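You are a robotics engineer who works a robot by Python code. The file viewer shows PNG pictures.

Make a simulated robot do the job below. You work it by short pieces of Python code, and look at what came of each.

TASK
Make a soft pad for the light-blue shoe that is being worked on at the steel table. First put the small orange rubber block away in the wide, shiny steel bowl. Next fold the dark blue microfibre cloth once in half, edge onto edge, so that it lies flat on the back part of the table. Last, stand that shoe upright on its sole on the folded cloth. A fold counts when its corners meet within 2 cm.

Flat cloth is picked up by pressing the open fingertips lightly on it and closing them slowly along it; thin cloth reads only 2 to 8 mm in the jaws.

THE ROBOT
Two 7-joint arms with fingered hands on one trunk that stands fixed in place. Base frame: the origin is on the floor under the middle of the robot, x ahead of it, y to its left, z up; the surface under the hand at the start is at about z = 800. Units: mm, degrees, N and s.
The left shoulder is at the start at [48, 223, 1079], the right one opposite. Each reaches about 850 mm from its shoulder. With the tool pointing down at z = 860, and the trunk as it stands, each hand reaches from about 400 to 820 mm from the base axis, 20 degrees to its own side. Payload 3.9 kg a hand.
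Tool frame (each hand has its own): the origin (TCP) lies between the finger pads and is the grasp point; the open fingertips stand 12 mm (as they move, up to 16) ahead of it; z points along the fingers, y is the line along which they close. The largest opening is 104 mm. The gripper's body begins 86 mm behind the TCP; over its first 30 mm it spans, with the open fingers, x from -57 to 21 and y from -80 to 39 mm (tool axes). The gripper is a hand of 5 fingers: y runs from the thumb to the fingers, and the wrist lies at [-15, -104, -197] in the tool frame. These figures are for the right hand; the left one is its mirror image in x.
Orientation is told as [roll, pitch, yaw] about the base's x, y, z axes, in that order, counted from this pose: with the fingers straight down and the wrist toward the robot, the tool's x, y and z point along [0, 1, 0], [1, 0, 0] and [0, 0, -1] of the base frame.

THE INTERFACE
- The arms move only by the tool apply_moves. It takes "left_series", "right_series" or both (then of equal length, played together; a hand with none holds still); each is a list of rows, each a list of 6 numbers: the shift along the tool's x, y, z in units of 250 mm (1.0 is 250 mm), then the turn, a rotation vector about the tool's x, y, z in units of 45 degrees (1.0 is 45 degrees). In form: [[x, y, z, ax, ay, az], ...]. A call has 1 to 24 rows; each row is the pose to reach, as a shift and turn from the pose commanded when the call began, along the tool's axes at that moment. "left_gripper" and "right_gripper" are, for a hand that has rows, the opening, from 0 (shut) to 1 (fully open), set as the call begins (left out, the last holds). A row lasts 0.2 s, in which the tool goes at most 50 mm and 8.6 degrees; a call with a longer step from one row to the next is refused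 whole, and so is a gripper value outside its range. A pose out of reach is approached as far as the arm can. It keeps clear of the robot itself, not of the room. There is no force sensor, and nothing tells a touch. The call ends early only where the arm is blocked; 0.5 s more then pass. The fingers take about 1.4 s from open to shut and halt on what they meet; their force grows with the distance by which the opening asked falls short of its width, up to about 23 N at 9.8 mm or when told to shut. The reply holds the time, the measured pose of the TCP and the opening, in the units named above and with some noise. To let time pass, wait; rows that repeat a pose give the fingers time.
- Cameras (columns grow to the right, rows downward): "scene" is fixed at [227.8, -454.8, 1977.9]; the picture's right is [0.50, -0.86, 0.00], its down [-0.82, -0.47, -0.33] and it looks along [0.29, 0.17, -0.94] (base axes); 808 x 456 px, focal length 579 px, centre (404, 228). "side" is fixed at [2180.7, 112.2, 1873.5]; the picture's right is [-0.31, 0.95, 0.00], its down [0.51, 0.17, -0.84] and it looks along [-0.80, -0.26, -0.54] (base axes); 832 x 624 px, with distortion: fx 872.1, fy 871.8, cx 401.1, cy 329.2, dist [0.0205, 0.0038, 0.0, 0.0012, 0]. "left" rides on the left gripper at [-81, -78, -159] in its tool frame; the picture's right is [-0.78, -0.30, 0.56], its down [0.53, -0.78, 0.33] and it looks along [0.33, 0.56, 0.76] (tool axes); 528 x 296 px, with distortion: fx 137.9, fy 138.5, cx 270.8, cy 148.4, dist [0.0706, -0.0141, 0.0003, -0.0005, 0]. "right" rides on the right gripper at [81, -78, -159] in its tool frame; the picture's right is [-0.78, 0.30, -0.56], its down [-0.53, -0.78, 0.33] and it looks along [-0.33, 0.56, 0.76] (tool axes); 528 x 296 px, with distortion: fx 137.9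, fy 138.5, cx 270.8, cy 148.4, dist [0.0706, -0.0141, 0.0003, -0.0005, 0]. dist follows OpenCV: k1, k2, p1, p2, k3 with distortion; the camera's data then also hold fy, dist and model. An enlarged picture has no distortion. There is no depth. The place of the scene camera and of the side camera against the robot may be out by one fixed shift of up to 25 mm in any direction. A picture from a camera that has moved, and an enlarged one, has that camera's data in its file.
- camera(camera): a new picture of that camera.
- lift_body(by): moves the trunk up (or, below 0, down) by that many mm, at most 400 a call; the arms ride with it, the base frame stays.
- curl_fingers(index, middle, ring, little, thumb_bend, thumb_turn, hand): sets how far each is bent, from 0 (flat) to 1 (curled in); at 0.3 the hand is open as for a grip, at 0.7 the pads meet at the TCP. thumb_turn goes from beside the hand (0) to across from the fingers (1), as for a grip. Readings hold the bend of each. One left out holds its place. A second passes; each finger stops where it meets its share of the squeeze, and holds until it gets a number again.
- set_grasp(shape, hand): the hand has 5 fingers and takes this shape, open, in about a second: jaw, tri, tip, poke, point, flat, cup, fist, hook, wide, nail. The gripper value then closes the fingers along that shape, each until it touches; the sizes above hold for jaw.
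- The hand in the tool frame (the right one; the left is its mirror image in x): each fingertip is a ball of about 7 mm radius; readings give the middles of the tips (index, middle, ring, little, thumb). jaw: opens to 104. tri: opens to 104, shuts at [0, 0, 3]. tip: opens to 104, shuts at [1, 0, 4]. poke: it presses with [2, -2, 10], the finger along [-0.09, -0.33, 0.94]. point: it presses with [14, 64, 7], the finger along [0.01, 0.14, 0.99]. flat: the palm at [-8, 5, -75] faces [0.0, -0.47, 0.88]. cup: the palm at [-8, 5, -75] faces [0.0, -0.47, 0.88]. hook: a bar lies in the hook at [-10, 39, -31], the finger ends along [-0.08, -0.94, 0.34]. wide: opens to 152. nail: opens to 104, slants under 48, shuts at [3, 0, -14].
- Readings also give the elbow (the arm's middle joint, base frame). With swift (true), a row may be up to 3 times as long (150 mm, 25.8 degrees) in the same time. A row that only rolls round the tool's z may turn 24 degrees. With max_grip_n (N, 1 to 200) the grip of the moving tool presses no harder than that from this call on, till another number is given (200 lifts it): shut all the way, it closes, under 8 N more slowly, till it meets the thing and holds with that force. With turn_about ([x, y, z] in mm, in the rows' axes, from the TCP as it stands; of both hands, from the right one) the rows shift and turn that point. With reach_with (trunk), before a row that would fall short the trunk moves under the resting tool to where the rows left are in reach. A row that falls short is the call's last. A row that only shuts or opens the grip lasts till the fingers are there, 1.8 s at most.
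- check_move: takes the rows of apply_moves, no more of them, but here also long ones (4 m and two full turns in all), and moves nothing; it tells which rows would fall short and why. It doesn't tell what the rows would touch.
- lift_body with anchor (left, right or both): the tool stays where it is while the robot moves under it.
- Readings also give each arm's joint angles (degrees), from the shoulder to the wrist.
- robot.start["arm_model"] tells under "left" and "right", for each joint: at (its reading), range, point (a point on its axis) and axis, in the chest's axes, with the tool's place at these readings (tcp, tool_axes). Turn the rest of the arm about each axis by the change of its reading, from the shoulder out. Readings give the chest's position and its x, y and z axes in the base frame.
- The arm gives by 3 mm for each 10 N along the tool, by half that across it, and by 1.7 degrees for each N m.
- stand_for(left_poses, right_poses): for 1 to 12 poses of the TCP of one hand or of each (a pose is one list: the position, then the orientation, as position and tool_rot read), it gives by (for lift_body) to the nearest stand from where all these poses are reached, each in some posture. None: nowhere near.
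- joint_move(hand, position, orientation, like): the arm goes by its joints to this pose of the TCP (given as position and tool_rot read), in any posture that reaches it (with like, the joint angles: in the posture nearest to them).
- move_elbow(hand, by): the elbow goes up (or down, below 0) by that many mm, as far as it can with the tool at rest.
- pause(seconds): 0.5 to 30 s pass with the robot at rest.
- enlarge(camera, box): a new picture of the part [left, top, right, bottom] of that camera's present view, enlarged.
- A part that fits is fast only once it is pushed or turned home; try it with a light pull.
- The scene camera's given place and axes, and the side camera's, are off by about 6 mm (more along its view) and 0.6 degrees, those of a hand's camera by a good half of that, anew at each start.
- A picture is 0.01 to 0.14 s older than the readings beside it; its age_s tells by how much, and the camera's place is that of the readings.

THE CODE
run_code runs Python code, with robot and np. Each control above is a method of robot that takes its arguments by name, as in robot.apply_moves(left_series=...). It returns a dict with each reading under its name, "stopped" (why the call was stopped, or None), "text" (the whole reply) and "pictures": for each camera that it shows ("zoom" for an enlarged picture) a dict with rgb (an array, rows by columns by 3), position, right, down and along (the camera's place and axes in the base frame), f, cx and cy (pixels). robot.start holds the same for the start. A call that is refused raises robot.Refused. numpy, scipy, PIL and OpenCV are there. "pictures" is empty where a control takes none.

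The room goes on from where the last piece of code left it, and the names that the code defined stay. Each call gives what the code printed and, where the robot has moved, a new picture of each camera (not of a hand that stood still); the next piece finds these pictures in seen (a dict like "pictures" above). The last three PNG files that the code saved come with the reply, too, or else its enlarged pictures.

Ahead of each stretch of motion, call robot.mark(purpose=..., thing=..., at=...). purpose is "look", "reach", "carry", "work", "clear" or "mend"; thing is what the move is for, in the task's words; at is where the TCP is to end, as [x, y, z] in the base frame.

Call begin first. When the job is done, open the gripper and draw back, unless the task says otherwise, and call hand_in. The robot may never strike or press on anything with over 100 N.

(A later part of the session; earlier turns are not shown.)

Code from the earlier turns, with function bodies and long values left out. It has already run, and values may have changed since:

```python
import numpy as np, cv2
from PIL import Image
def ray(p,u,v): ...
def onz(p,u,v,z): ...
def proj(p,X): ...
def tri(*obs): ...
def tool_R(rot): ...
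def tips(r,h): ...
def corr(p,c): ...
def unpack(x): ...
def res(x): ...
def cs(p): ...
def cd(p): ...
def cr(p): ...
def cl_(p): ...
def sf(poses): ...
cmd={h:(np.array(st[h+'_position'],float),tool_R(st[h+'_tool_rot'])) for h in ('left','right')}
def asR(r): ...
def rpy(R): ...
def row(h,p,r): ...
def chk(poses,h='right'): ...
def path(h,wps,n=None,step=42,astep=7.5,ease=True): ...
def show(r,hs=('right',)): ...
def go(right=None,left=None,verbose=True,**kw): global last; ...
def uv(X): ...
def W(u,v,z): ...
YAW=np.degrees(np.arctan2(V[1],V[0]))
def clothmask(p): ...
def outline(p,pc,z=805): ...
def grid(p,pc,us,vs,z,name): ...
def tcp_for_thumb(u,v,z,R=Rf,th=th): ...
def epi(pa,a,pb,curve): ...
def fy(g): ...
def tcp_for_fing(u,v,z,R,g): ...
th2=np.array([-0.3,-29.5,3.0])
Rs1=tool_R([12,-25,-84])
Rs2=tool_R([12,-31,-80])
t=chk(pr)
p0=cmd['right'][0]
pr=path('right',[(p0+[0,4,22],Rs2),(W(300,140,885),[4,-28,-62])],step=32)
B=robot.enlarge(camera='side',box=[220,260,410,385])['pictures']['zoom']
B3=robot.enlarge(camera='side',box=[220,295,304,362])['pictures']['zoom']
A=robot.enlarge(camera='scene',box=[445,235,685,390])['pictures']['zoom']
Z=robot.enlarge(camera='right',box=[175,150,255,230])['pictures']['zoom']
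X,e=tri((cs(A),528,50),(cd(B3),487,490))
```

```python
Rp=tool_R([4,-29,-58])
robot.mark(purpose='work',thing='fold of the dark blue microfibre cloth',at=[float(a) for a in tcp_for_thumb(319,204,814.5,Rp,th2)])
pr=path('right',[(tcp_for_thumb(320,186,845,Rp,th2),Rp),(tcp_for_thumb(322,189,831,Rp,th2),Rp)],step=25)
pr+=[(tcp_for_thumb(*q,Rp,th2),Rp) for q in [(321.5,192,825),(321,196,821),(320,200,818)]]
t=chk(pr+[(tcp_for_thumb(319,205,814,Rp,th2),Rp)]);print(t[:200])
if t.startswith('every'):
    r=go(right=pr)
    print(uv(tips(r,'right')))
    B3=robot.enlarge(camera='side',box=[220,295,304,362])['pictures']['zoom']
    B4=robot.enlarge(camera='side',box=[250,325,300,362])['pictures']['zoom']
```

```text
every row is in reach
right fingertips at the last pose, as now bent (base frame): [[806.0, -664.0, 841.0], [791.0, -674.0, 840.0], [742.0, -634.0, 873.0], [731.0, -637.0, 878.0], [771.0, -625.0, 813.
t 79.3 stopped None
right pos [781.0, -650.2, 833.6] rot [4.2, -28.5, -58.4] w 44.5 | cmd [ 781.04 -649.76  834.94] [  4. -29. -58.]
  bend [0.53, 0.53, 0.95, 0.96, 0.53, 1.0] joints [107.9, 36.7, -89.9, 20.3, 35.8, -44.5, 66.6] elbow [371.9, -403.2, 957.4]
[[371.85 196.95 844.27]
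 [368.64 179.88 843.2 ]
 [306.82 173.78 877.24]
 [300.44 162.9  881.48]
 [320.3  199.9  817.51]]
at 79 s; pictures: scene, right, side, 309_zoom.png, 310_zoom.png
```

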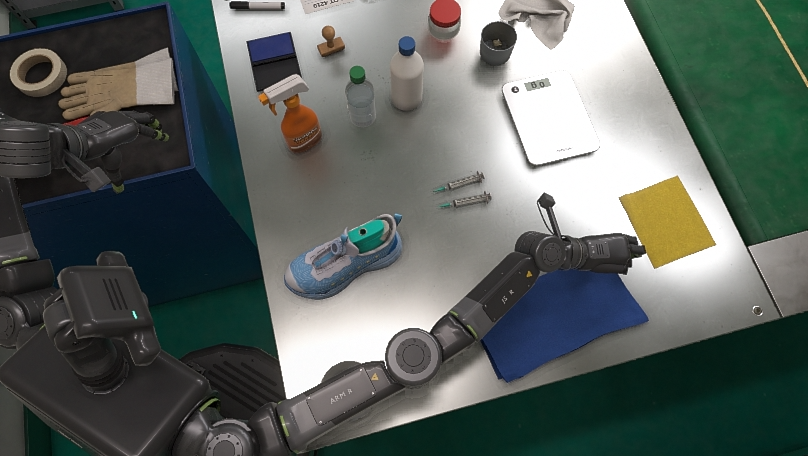

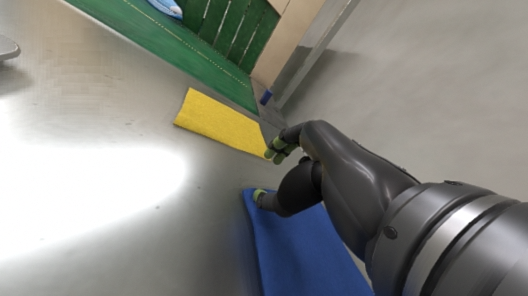

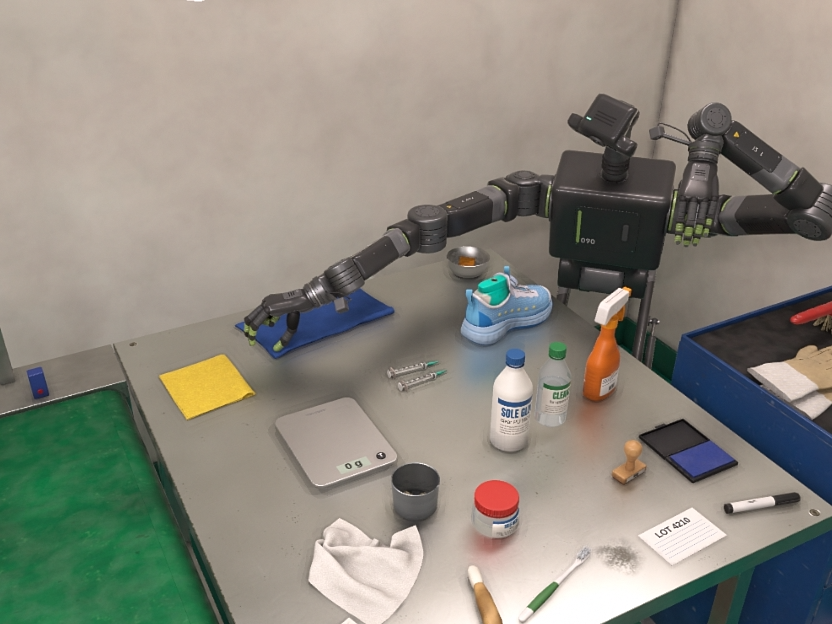

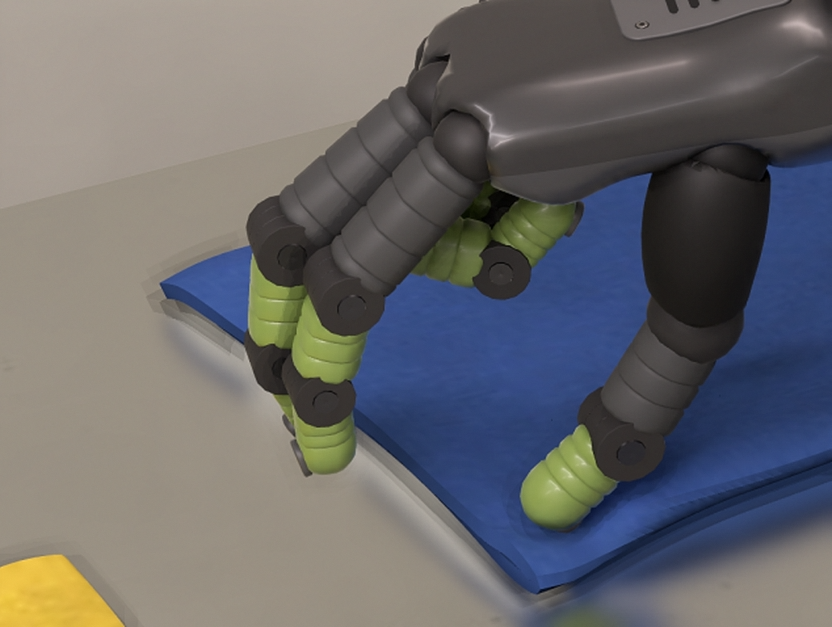

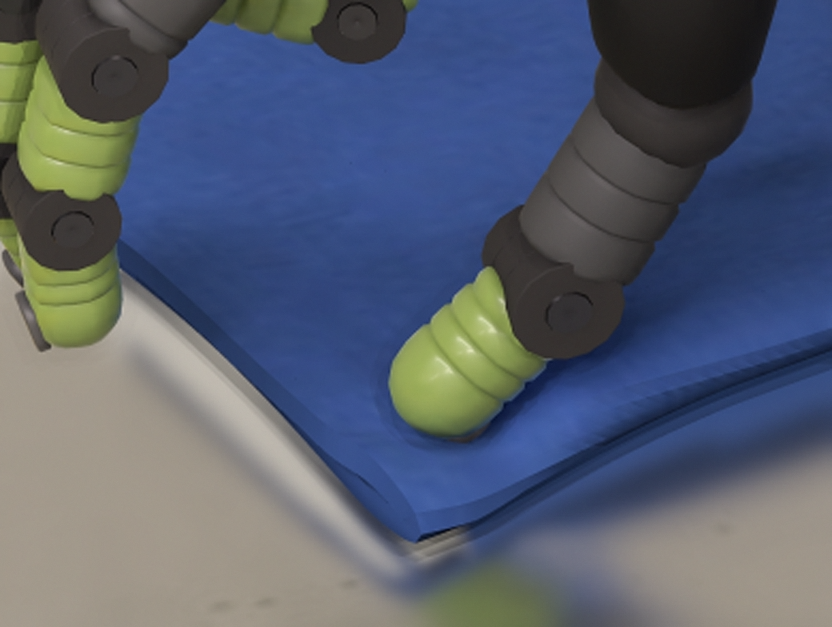

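```python
r=go(right=[(tcp_for_thumb(319.7,202,814.5,Rp,th2),Rp)],verbose=False);print(uv(tips(r,'right'))[4])
robot.mark(purpose='reach',thing='near corner of the dark blue microfibre cloth',at=[float(a) for a in W(60,40,830)])
p0=cmd['right'][0]
pr=path('right',[(p0+[-3,2,20],Rp),(W(215,160,885),[2,-22,-40])],step=36)
print(len(pr),chk(pr)[:60])
r=go(right=pr)
B3=robot.enlarge(camera='side',box=[220,295,304,362])['pictures']['zoom']
B=robot.enlarge(camera='side',box=[220,260,410,385])['pictures']['zoom']
A=robot.enlarge(camera='scene',box=[580,240,700,345])['pictures']['zoom']
```

```text
[320.3  200.75 814.61]
6 every row is in reach
right fingertips at the last pose, as 
t 82.2 stopped None
right pos [665.9, -583.7, 885.2] rot [1.8, -21.7, -40.0] w 44.7 | cmd [ 665.9  -582.41  885.  ] [  2. -22. -40.]
  bend [0.53, 0.53, 0.95, 0.96, 0.52, 1.0] joints [116.3, 70.3, -88.4, 80.7, 44.7, -62.4, 58.8] elbow [222.6, -524.3, 979.0]
at 82 s; pictures: scene, right, side, 315_zoom.png, 316_zoom.png, 317_zoom.png
```

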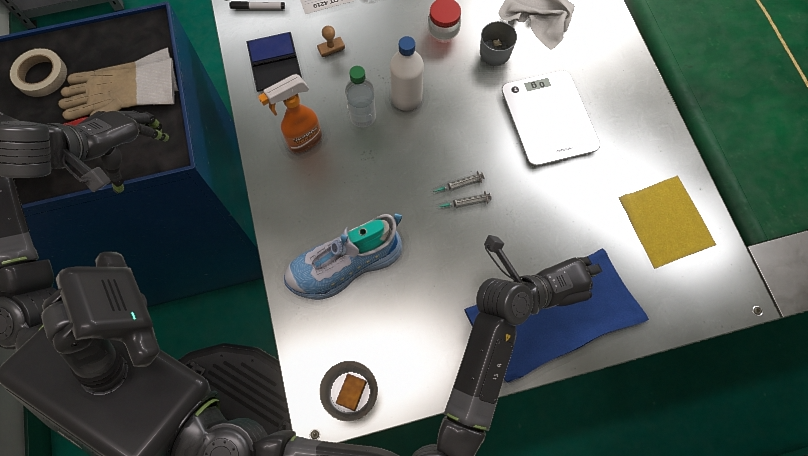

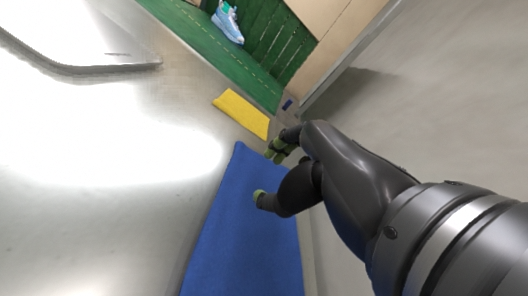

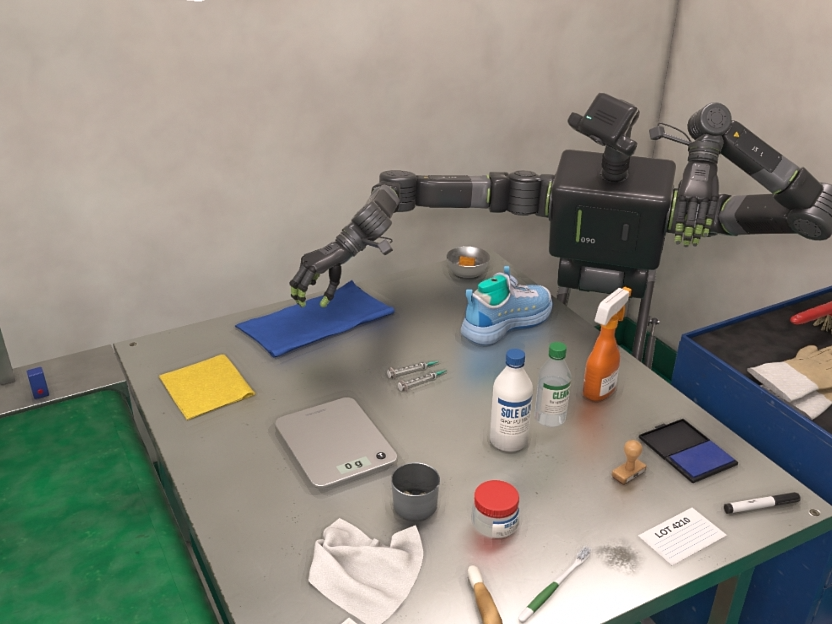

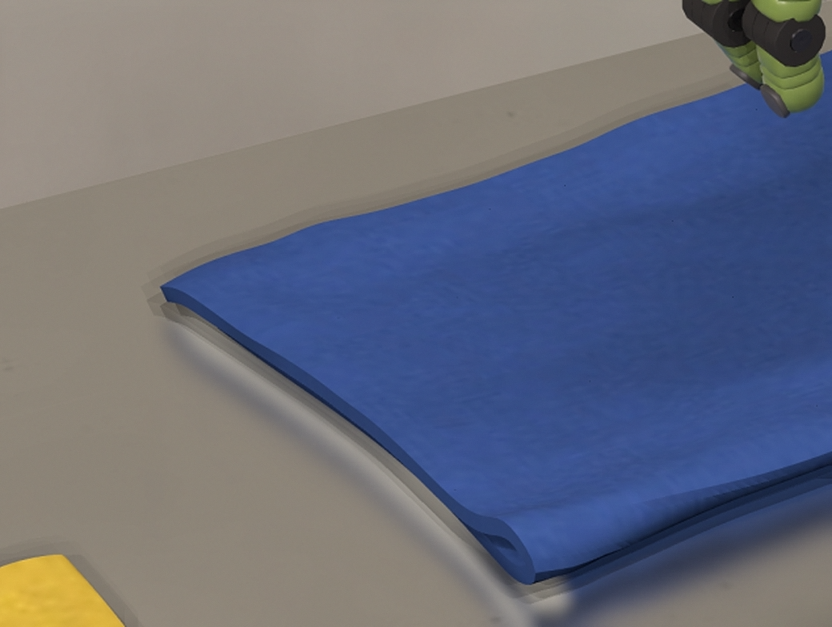

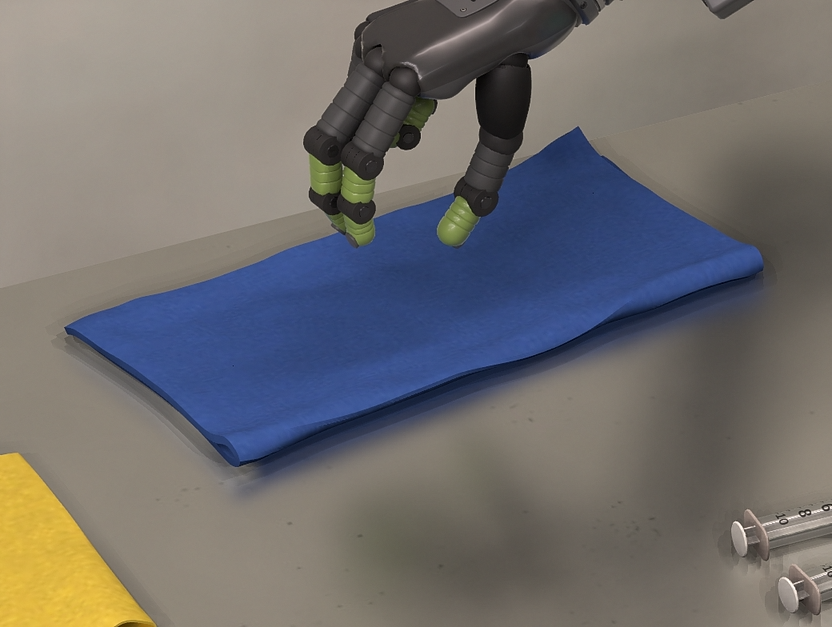

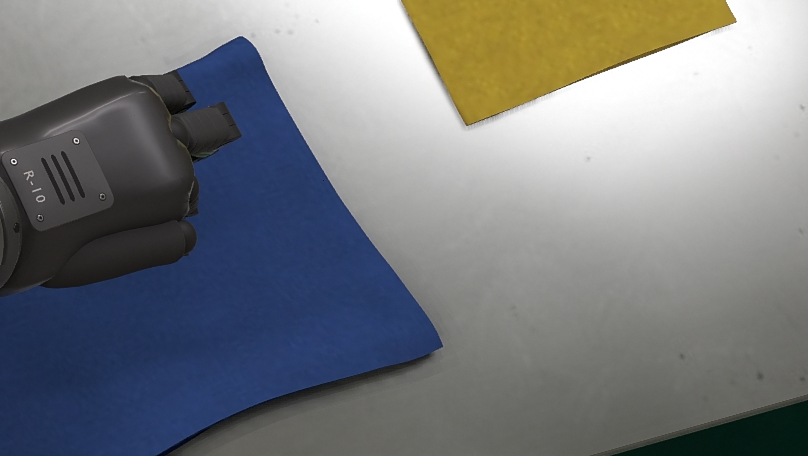

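```python
B5=robot.enlarge(camera='side',box=[230,315,262,339])['pictures']['zoom']
A5=robot.enlarge(camera='scene',box=[600,300,660,345])['pictures']['zoom']
def boost(p,name,g=0.55):
    im=(255*(p['rgb']/255.)**g).astype(np.uint8);Image.fromarray(im).save(name)
boost(B5,'g1.png',0.7);boost(A5,'g2.png',0.6)
A6=robot.enlarge(camera='scene',box=[480,330,600,398])['pictures']['zoom'];boost(A6,'g3.png',0.6)
print('topFar',uv(tri((cs(A),443,346),(cd(B3),161,287))[0]),'fold',uv(onz(cs(A),243,37,809)))
```

```text
topFar [[370.85  49.47 806.86]] fold [[335.23 214.44 809.  ]]
at 82 s; pictures: g1.png, g2.png, g3.png
```

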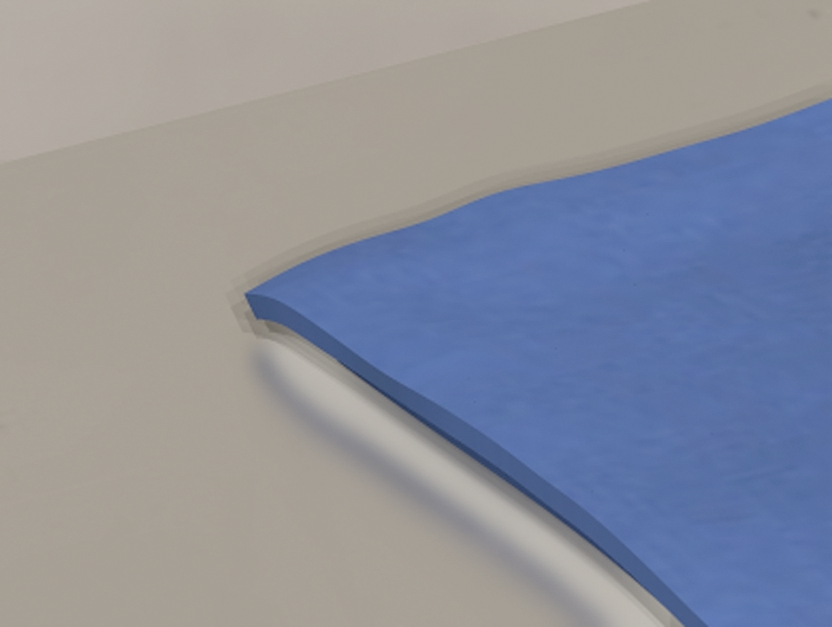

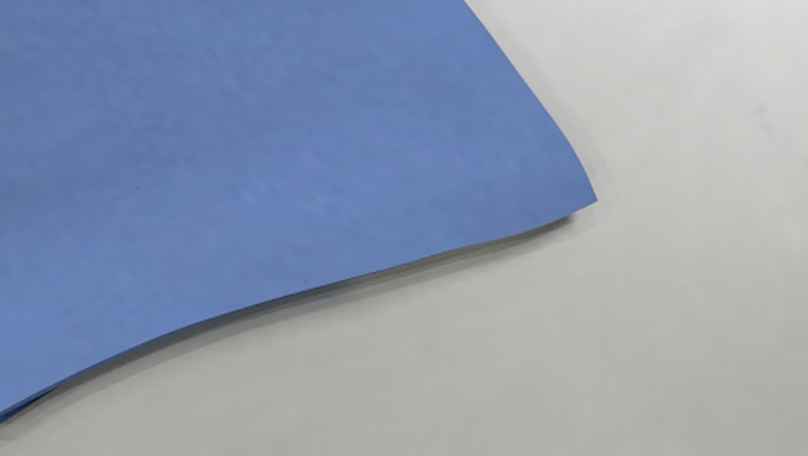

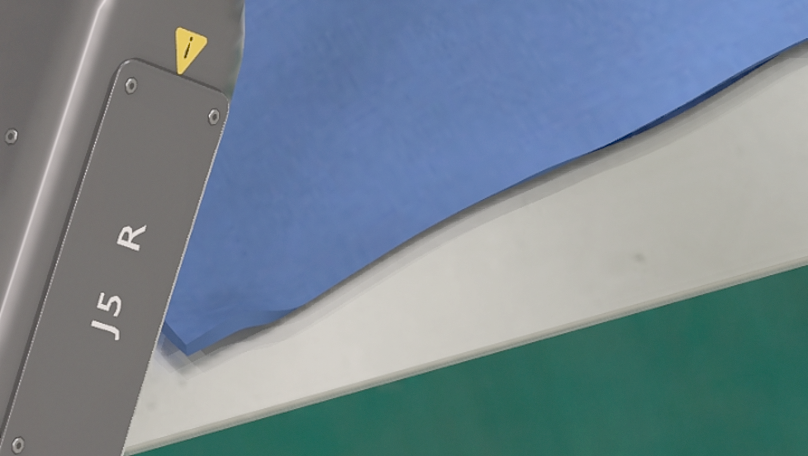

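```python
B6=robot.enlarge(camera='side',box=[255,336,287,360])['pictures']['zoom'];boost(B6,'g1.png',0.6)
B7=robot.enlarge(camera='side',box=[228,316,288,361])['pictures']['zoom'];boost(B7,'g2.png',0.6)
A7=robot.enlarge(camera='scene',box=[540,310,660,378])['pictures']['zoom'];boost(A7,'g3.png',0.6)
```

```text
at 82 s; pictures: g1.png, g2.png, g3.png
```

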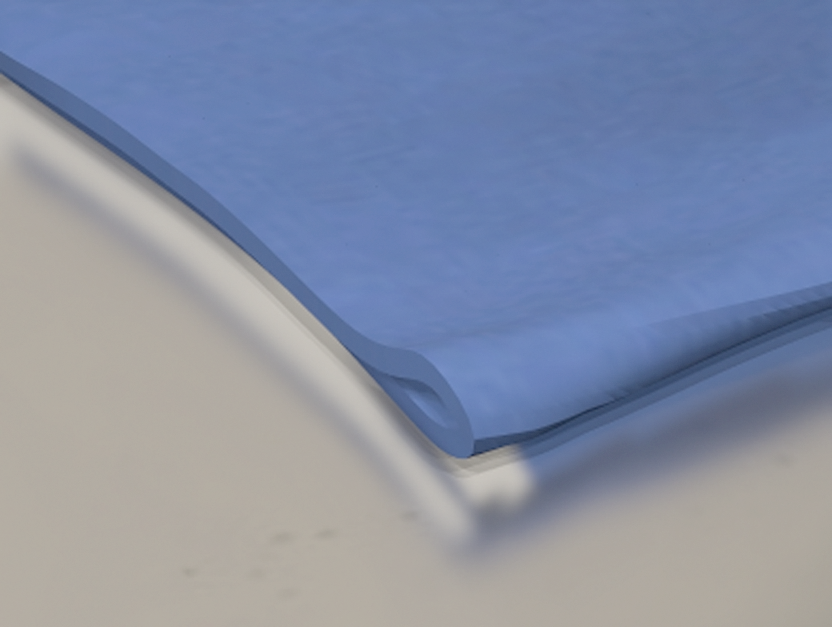

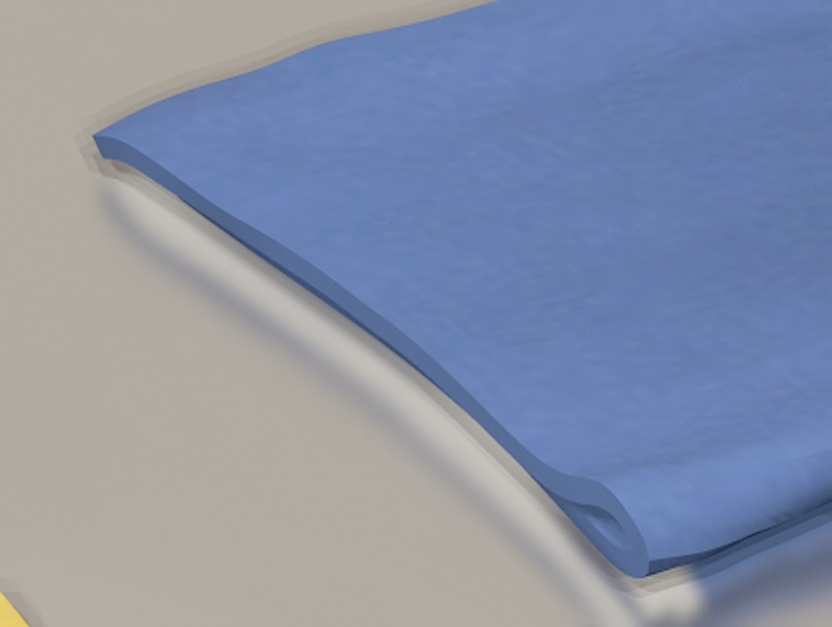

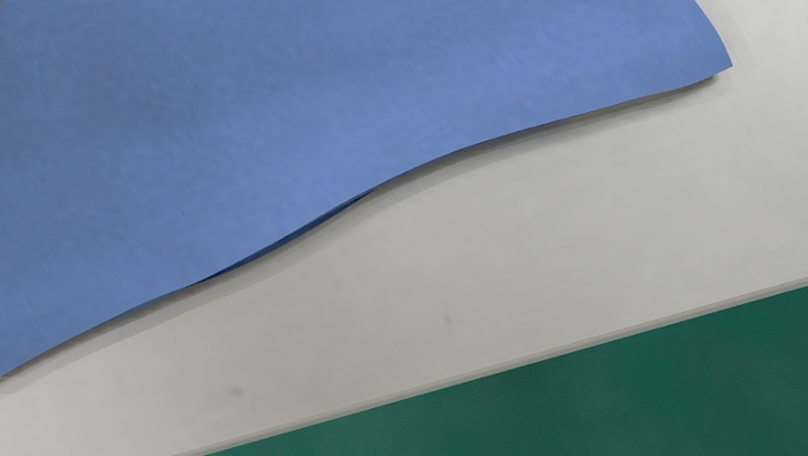

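```python
def onplane(p,u,v,X0,nrm):
    o,d=ray(p,u,v);return o+d*((X0-o)@nrm)/(d@nrm)
Pt=W(370.9,49.5,806);Pf=W(338,213,806);dn=(Pf-Pt)/np.linalg.norm(Pf-Pt);nr=np.array([dn[1],-dn[0],0])
loop=[(330,320),(370,355),(400,362),(425,372),(448,398),(460,425),(458,442),(440,436),(410,410),(385,380)]
L=np.array([onplane(cd(B6),*q,Pt,nr) for q in loop]);s=(L-Pt)@dn
print(np.c_[s,L[:,2]])
top=np.linalg.norm(L[0]-Pt)+0.7;lp=np.linalg.norm(np.diff(L,axis=0),axis=1).sum()
rest=323.5-top-lp;print('top',top,'loop',lp,'lower corner at',s[-1]-rest,'from the top corner')
for q in [(185,287),(250,258),(310,225),(378,188),(450,150),(560,120),(100,328)]: print(q,uv(onz(cs(A7),*q,806)))
```

```text
[[138.97 815.74]
 [150.03 815.43]
 [158.85 818.83]
 [166.03 820.86]
 [172.1  819.57]
 [174.87 816.39]
 [173.78 812.88]
 [168.61 811.18]
 [160.41 811.35]
 [153.79 813.07]]
top 140.00993957940165 loop 62.563499528434335 lower corner at 32.86653938663201 from the top corner
(185, 287) [[188.75  28.01 806.  ]]
(250, 258) [[210.41  31.22 806.  ]]
(310, 225) [[231.15  35.93 806.  ]]
(378, 188) [[254.75  41.19 806.  ]]
(450, 150) [[279.78  46.47 806.  ]]
(560, 120) [[315.16  46.65 806.  ]]
(100, 328) [[160.3  23.  806. ]]
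at 82 s; pictures: none, as the robot has not moved
```

```python
Q=onz(cd(B6),440,436,802.5);print('lower layer near fold',uv(Q))
L=np.array([onplane(cd(B6),*q,Q,nr) for q in loop]);s=(L-Pt)@dn
print(np.c_[s,L[:,2]])
top=np.linalg.norm(L[0]-Pt)+0.7;lp=np.linalg.norm(np.diff(L,axis=0),axis=1).sum()
rest=323.5-top-lp;print('top',top,'loop',lp,'lower corner at',s[-1]-rest,'from the top corner')
print('outermost side',uv(onplane(cd(B6),473,432,Q,nr)))
print([uv(onz(cs(A),*q,808)) for q in [(240,37),(250,42),(260,57),(290,115),(340,205),(400,277),(430,320),(443,346)]])
```

```text
lower layer near fold [[333.87 202.33 802.5 ]]
[[127.26 807.1 ]
 [138.41 806.79]
 [147.3  810.21]
 [154.54 812.26]
 [160.66 810.96]
 [163.45 807.75]
 [162.35 804.22]
 [157.13 802.5 ]
 [148.87 802.67]
 [142.2  804.41]]
top 128.10842580740893 loop 63.07341626686021 lower corner at 9.88150132950139 from the top corner
outermost side [[331.9  212.12 808.48]]
[array([[334.24, 215.03, 808.  ]]), array([[338.03, 211.41, 808.  ]]), array([[339.95, 203.01, 808.  ]]), array([[343.25, 171.93, 808.  ]]), array([[349.86, 124.28, 808.  ]]), array([[364.15,  84.65, 808.  ]]), array([[369.9 ,  62.04, 808.  ]]), array([[371.02,  49.1 , 808.  ]])]
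at 82 s; pictures: none, as the robot has not moved
```

```python
nn=np.array([-0.135,0.991]);YN=YAW+np.degrees(np.arctan2(-nn[0],nn[1]));print(YN)
def ft(g): return np.array([8.7,7.5+51*g,3.3]),np.array([0,-(7.8+51.3*g),3.0-1.6*max(0,(g-0.6)/0.4)])
def two_tip_pose(Pth,zi,g,roll=-22,yaw=None):
    """pose with the thumb tip at Pth and the index tip at height zi"""
    yaw=YN if yaw is None else yaw
    I,T=ft(g)
    from scipy.optimize import brentq
    pit=brentq(lambda q:(tool_R([roll,q,yaw])@(I-T))[2]-(zi-Pth[2]),-30,30)
    R=tool_R([roll,pit,yaw]);return Pth-R@T,R
E0=np.array([222,33.5])
def thP(s,z): q=E0+s*nn;return W(q[0],q[1],z)
pA=two_tip_pose(thP(-10,811.5),814.5,0.92);print(uv(pA[0]),rpy(pA[1]),uv(pA[0]+pA[1]@ft(0.92)[0]))
pr=path('right',[(pA[0]+[0,4,45],[-19,-7,42]),(pA[0]+[0,0,8],pA[1])],step=30)
t=chk(pr+[pA,two_tip_pose(thP(8,811.5),814.5,0.75),two_tip_pose(thP(8,809),814.5,0.92)]);print(len(pr),t)
if t.startswith('every'):
    robot.mark(purpose='reach',thing='open edge of the folded dark blue microfibre cloth',at=[float(a) for a in pA[0]])
    r=go(right=pr,right_gripper=0.92)
    print(uv(tips(r,'right')),r['right_fingertips'])
    Z=robot.enlarge(camera='right',box=[200,165,310,275])['pictures']['zoom']
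    B=robot.enlarge(camera='side',box=[220,260,410,385])['pictures']['zoom']
```

```text
52.31460011444328
[[215.32  77.75 816.97]] [-22.    -4.04  52.31] [[201.17 131.06 814.5 ]]
13 every row is in reach
right fingertips at the last pose, as now bent (base frame): [[631.0, -599.0, 811.0], [644.0, -609.0, 818.0], [613.0, -638.0, 875.0], [617.0, -644.0, 885.0], [601.0, -650.0, 810.0]]
t 85.2 stopped None
right pos [608.6, -640.5, 825.6] rot [-21.7, -4.1, 52.1] w 95.9 | cmd [ 607.52 -640.35  824.97] [-22.    -4.04  52.31]
  bend [0.33, 0.33, 0.95, 0.96, 0.33, 0.98] joints [108.8, 65.4, -76.5, 32.3, 118.3, -76.4, -94.8] elbow [247.7, -510.7, 970.0]
[[202.14 131.83 822.02]
 [219.27 134.8  829.  ]
 [219.94  67.5  885.48]
 [228.54  66.59 895.59]
 [224.27  24.02 819.2 ]] [[9.2, 54.4, 4.4], [-9.5, 55.6, 4.4], [-24.5, -7.0, -55.4], [-36.1, -8.3, -61.8], [0.1, -55.3, 2.6]]
at 85 s; pictures: scene, right, side, 327_zoom.png, 328_zoom.png
```

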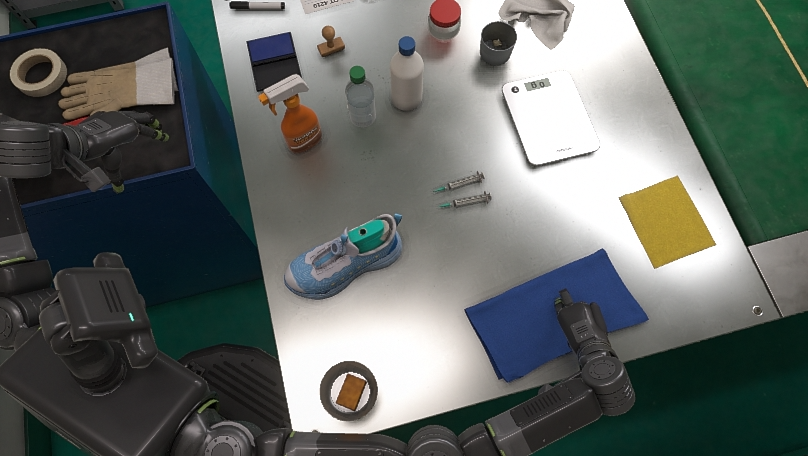

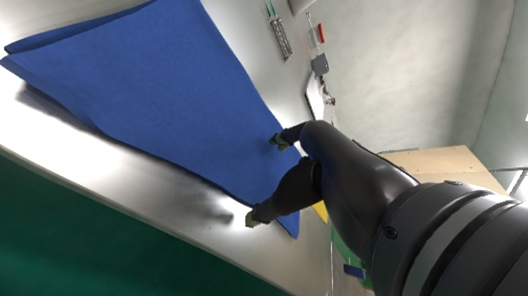

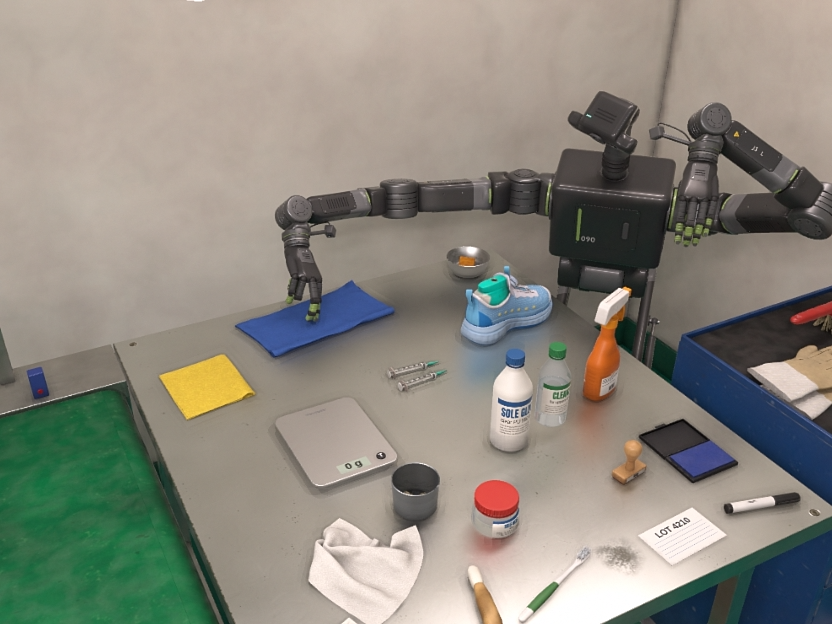

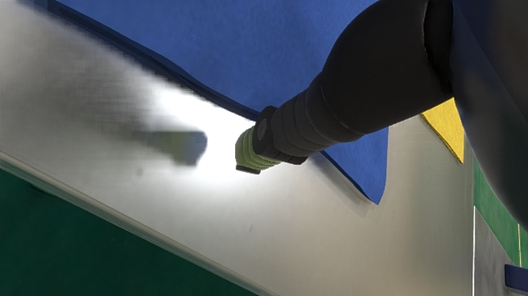

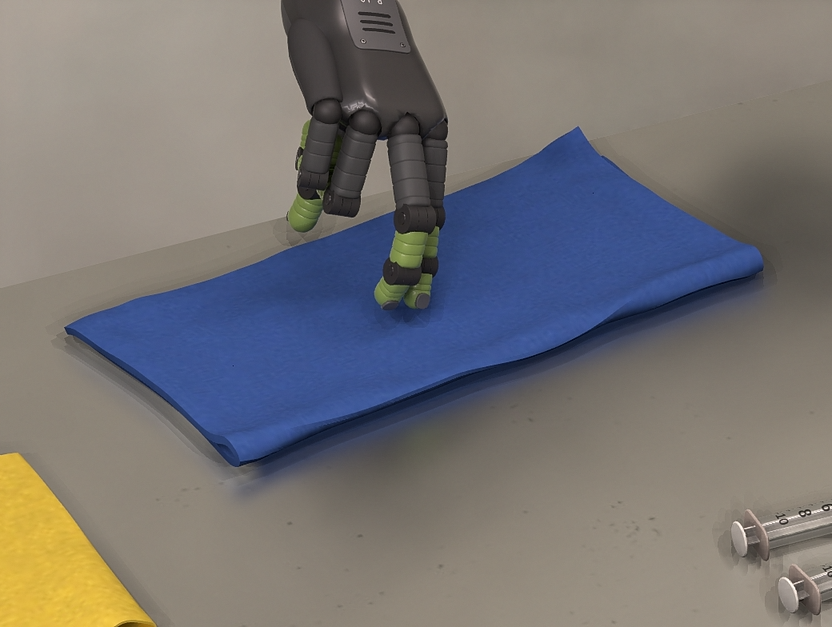

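```python
r=go(right=[pA])
print(uv(tips(r,'right')))
Z=robot.enlarge(camera='right',box=[195,175,275,235])['pictures']['zoom'];boost(Z,'g1.png',0.55)
Z2=robot.enlarge(camera='right',box=[265,200,315,250])['pictures']['zoom'];boost(Z2,'g2.png',0.55)
for k in ('g1.png','g2.png'): Image.open(k).resize((1056,592),Image.LANCZOS).save(k)
```

```text
t 85.7 stopped None
right pos [607.3, -642.0, 817.7] rot [-21.8, -4.1, 52.1] w 95.9 | cmd [ 607.52 -640.35  816.97] [-22.    -4.04  52.31]
  bend [0.33, 0.33, 0.95, 0.96, 0.33, 0.98] joints [107.3, 65.9, -76.1, 33.2, 118.8, -75.4, -94.9] elbow [248.5, -512.7, 966.9]
[[202.31 129.85 814.11]
 [219.43 132.83 821.12]
 [219.99  65.51 877.58]
 [228.58  64.6  887.71]
 [224.43  22.04 811.3 ]]
at 86 s; pictures: scene, right, side, g1.png, g2.png
```

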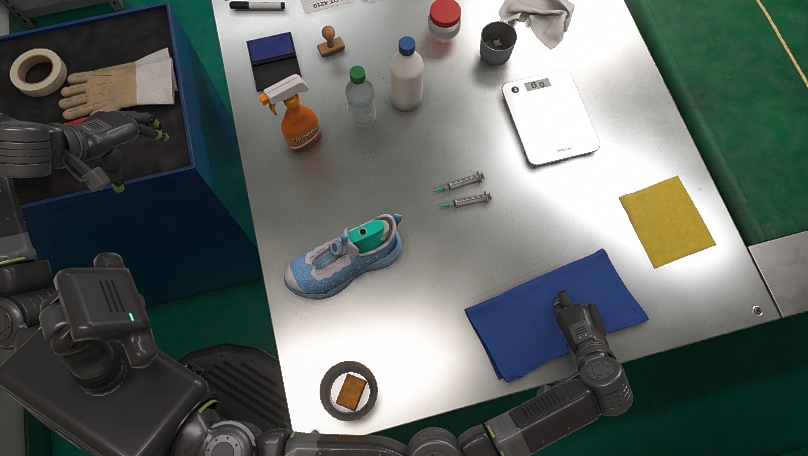

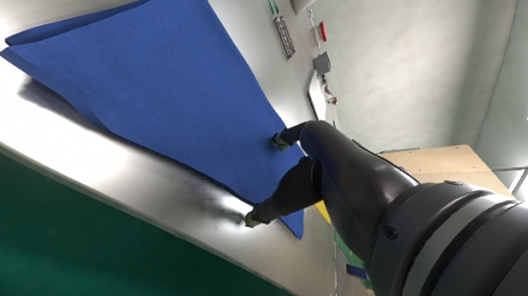

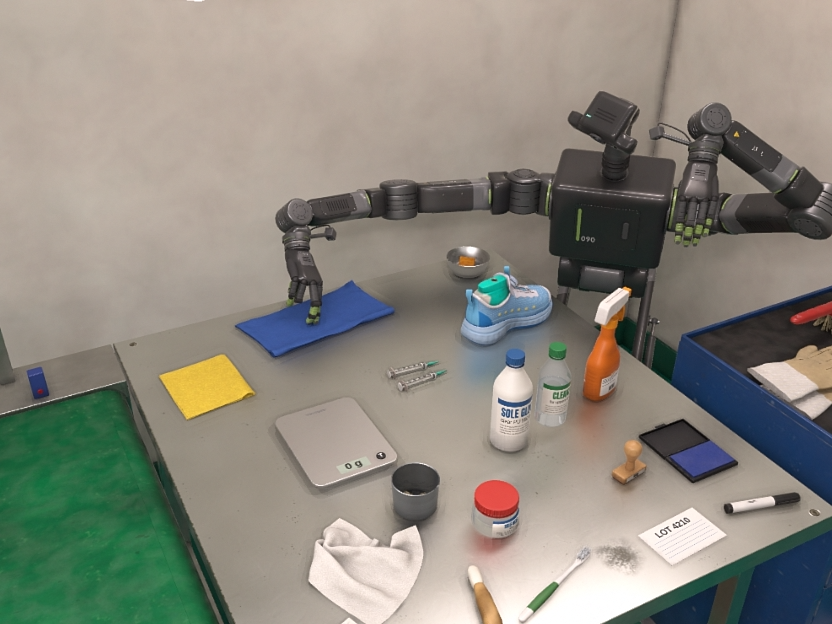

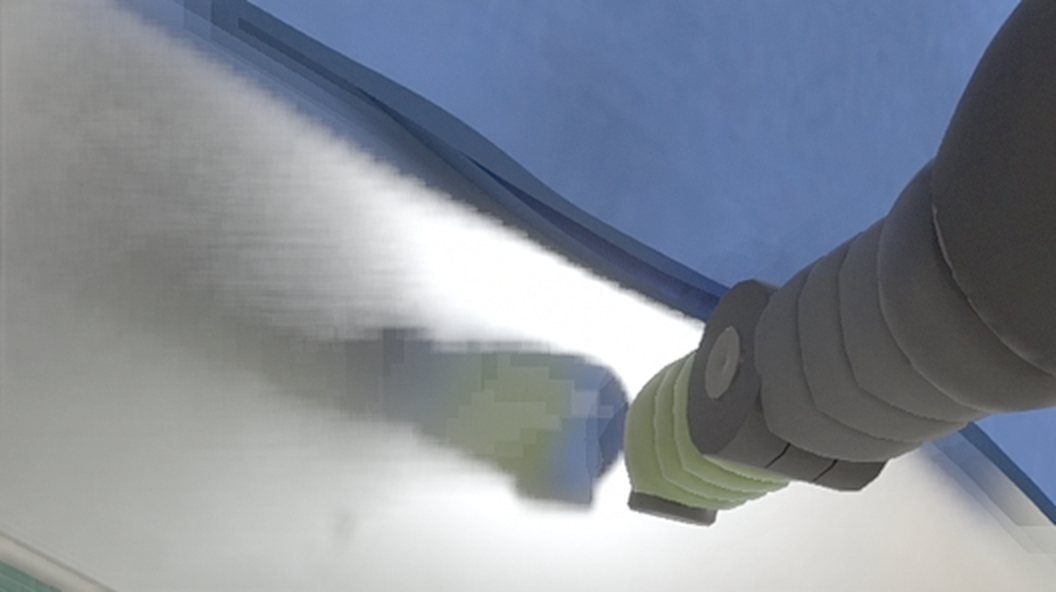

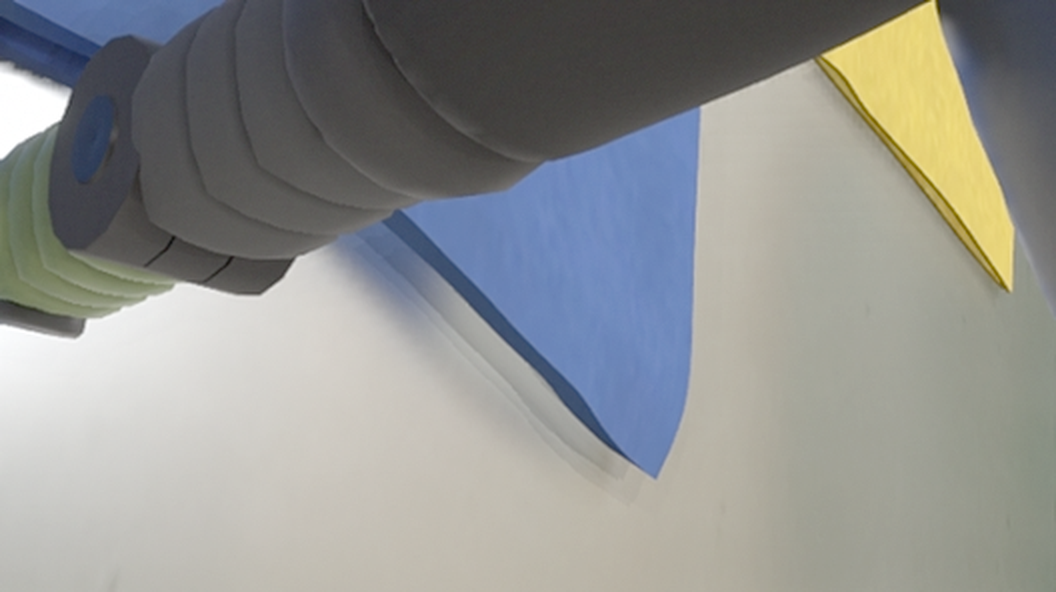

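```python
robot.mark(purpose='work',thing='open edge of the folded dark blue microfibre cloth',at=[float(a) for a in two_tip_pose(thP(9.5,812.3),814.2,0.73)[0]])
pB=two_tip_pose(thP(-1,812),814.2,0.83);pC=two_tip_pose(thP(9.5,812.5),814.2,0.73)
r=go(right=[pB,pC],right_gripper=0.73)
print(uv(tips(r,'right')))
Z=robot.enlarge(camera='right',box=[195,160,285,230])['pictures']['zoom'];boost(Z,'g1.png',0.55)
Image.open('g1.png').resize((1056,592),Image.LANCZOS).save('g1.png')
B=robot.enlarge(camera='side',box=[225,275,345,365])['pictures']['zoom'];boost(B,'g2.png',0.8)
```

```text
t 86.5 stopped None
right pos [613.5, -633.6, 818.1] rot [-21.8, -4.1, 52.1] w 77.4 | cmd [ 613.26 -632.44  817.67] [-22.    -3.64  52.31]
  bend [0.41, 0.41, 0.95, 0.96, 0.4, 0.99] joints [107.2, 65.6, -76.0, 34.5, 118.4, -74.6, -93.5] elbow [243.5, -512.5, 963.8]
[[202.97 130.02 814.9 ]
 [219.09 131.64 820.71]
 [217.91  75.33 878.4 ]
 [226.94  74.91 888.11]
 [221.33  45.82 811.61]]
at 87 s; pictures: scene, right, side, g1.png, g2.png
```

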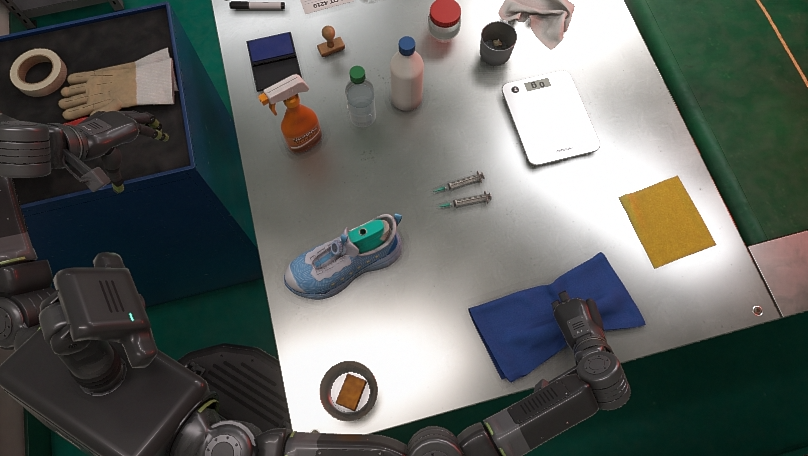

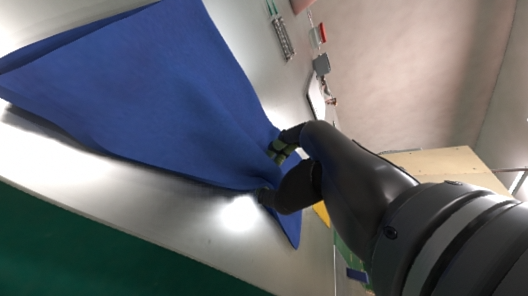

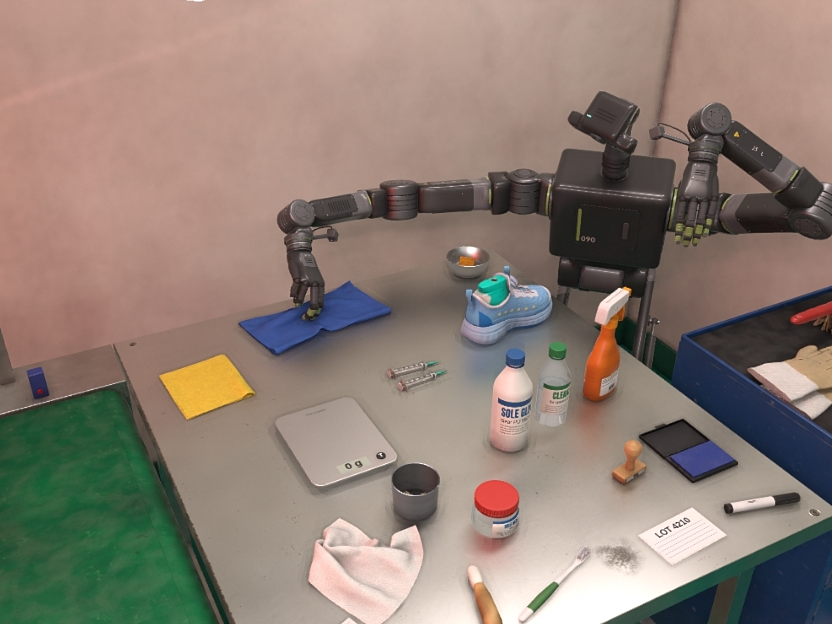

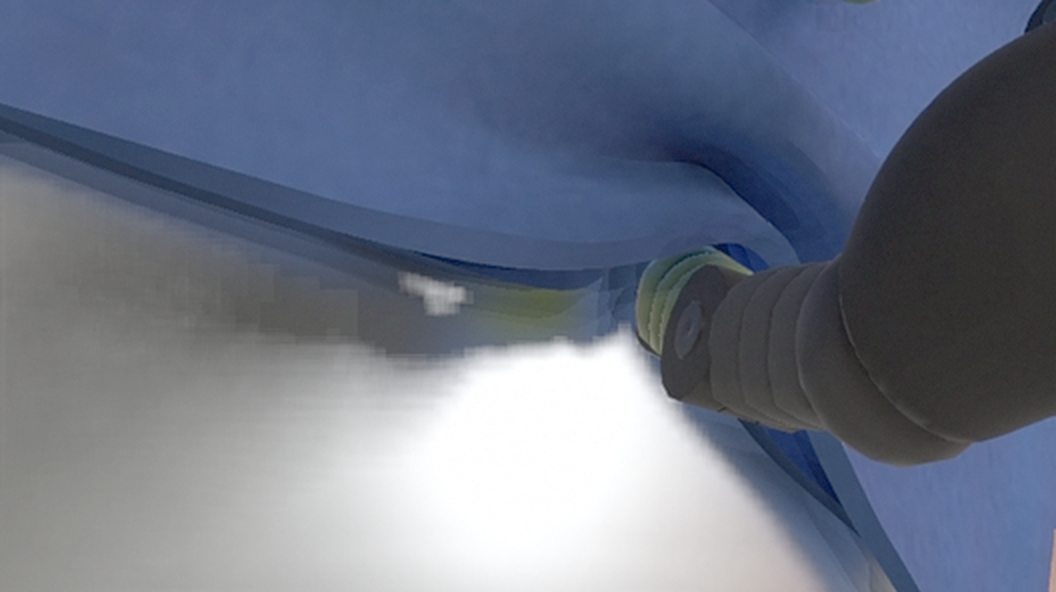

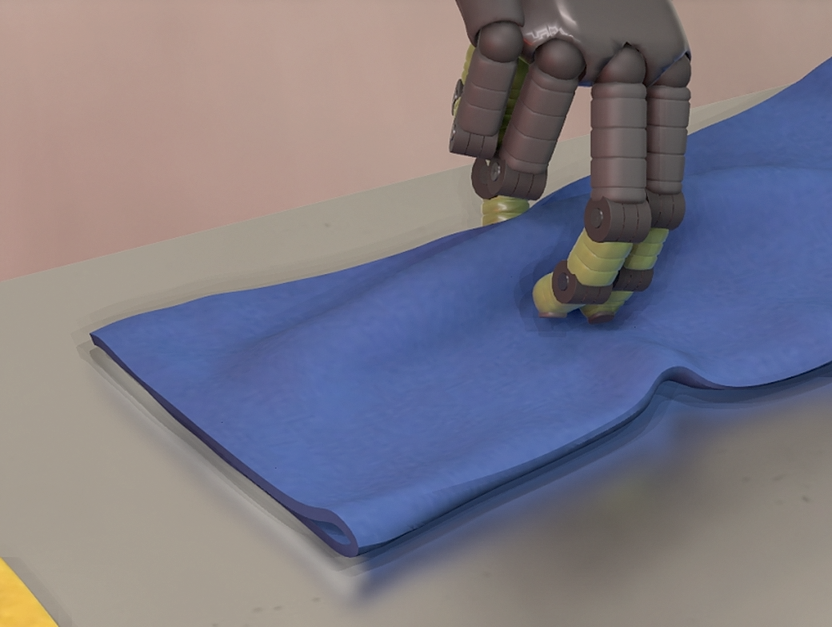

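```python
r=robot.camera(camera='right');print(r['text']);print([k for k in r])
r2=robot.stand_for(right_poses=[[500,-400,900,0,0,0]]);print([k for k in r2])
Z=robot.enlarge(camera='right',box=[215,115,335,245])['pictures']['zoom'];boost(Z,'g1.png',0.55)
Image.open('g1.png').resize((1056,592),Image.LANCZOS).save('g1.png')
A=robot.enlarge(camera='scene',box=[445,235,685,390])['pictures']['zoom'];boost(A,'g2.png',0.7)
print(chk([cmd['right']]))
```

```text
taken
['stopped', 'text', 'taken', 'pictures']
['stopped', 'text', 'by', 'pictures']
every row is in reach
right fingertips at the last pose, as now bent (base frame): [[624.0, -607.0, 812.0], [636.0, -618.0, 820.0], [605.0, -641.0, 883.0], [612.0, -647.0, 893.0], [600.0, -651.0, 814.0]]
at 87 s; pictures: scene, side, g1.png, g2.png
```

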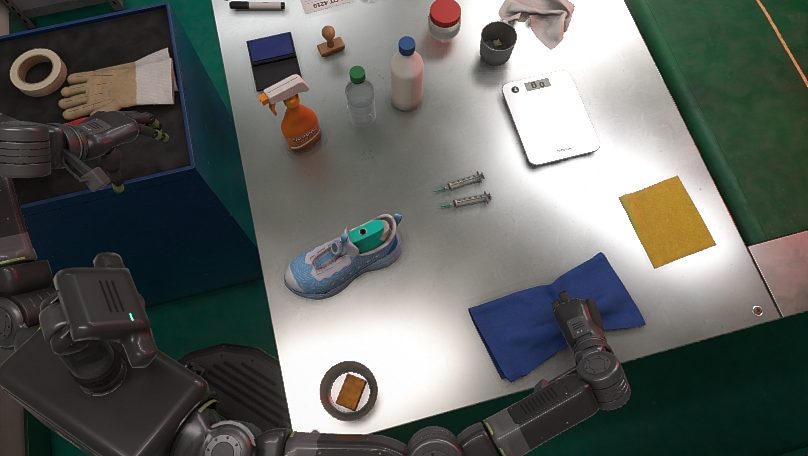

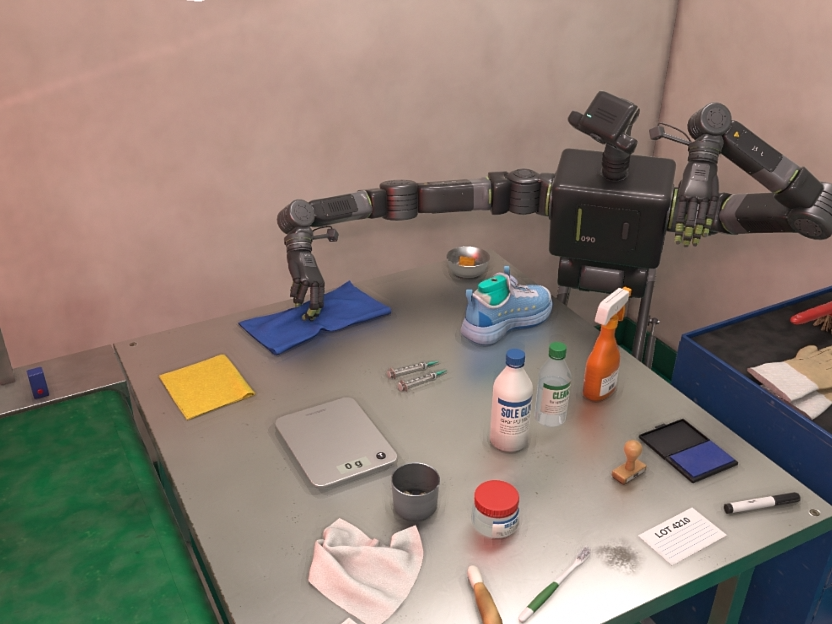

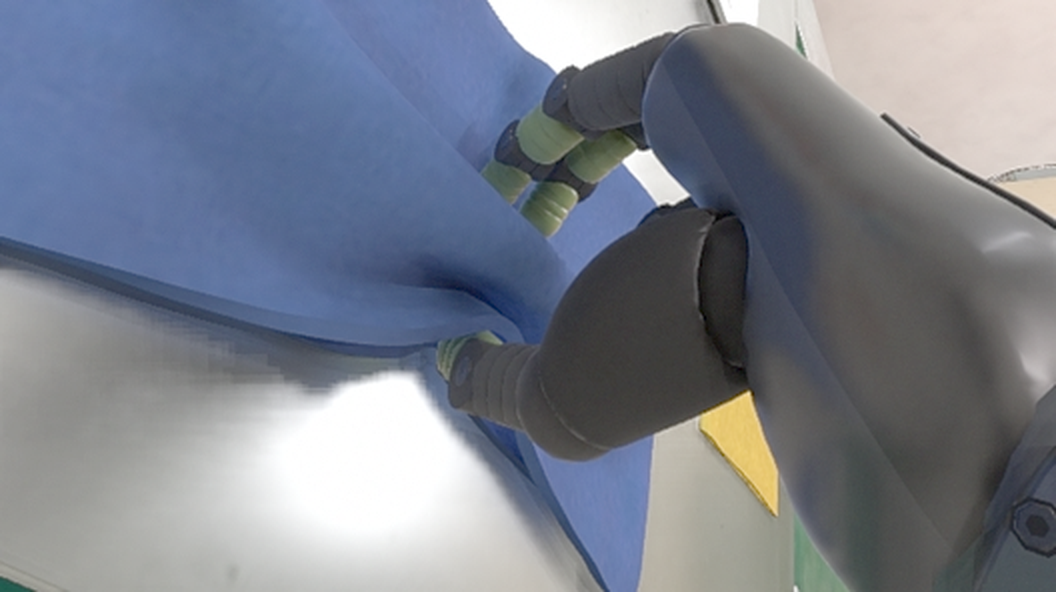

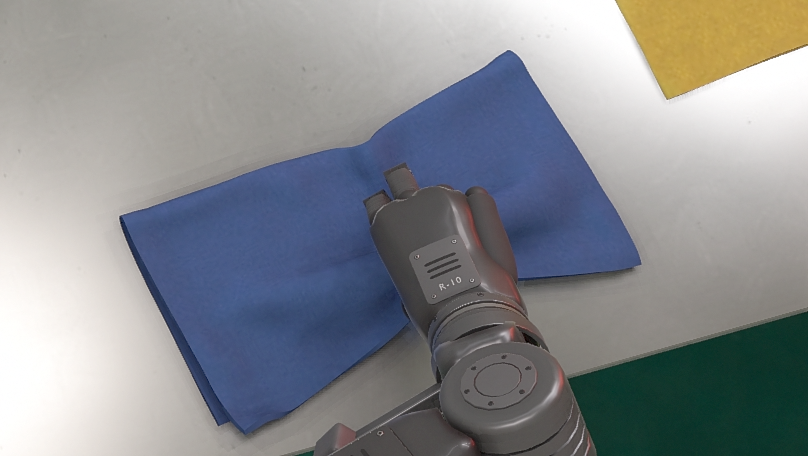

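```python
Z=robot.enlarge(camera='right',box=[235,172,295,222])['pictures']['zoom'];boost(Z,'g1.png',0.45)
Image.open('g1.png').resize((1056,592),Image.LANCZOS).save('g1.png')
pz=cr(Z)
print(proj(pz,[600,-651,814])*2, uv(np.array([600,-651,814.])),uv(np.array([624,-607,812.])))
grid(dict(rgb=np.array(Image.open('g1.png'))),{**pz,'f':pz['f']*2,'cx':pz['cx']*2+.5,'cy':pz['cy']*2+.5},range(190,270,10),range(40,80,10),803.7,'g2.png')
```

```text
[[482.76 164.66]] [[217.64  64.92 814.  ]] [[203.13 112.89 812.  ]]
at 87 s; pictures: g1.png, g2.png
```

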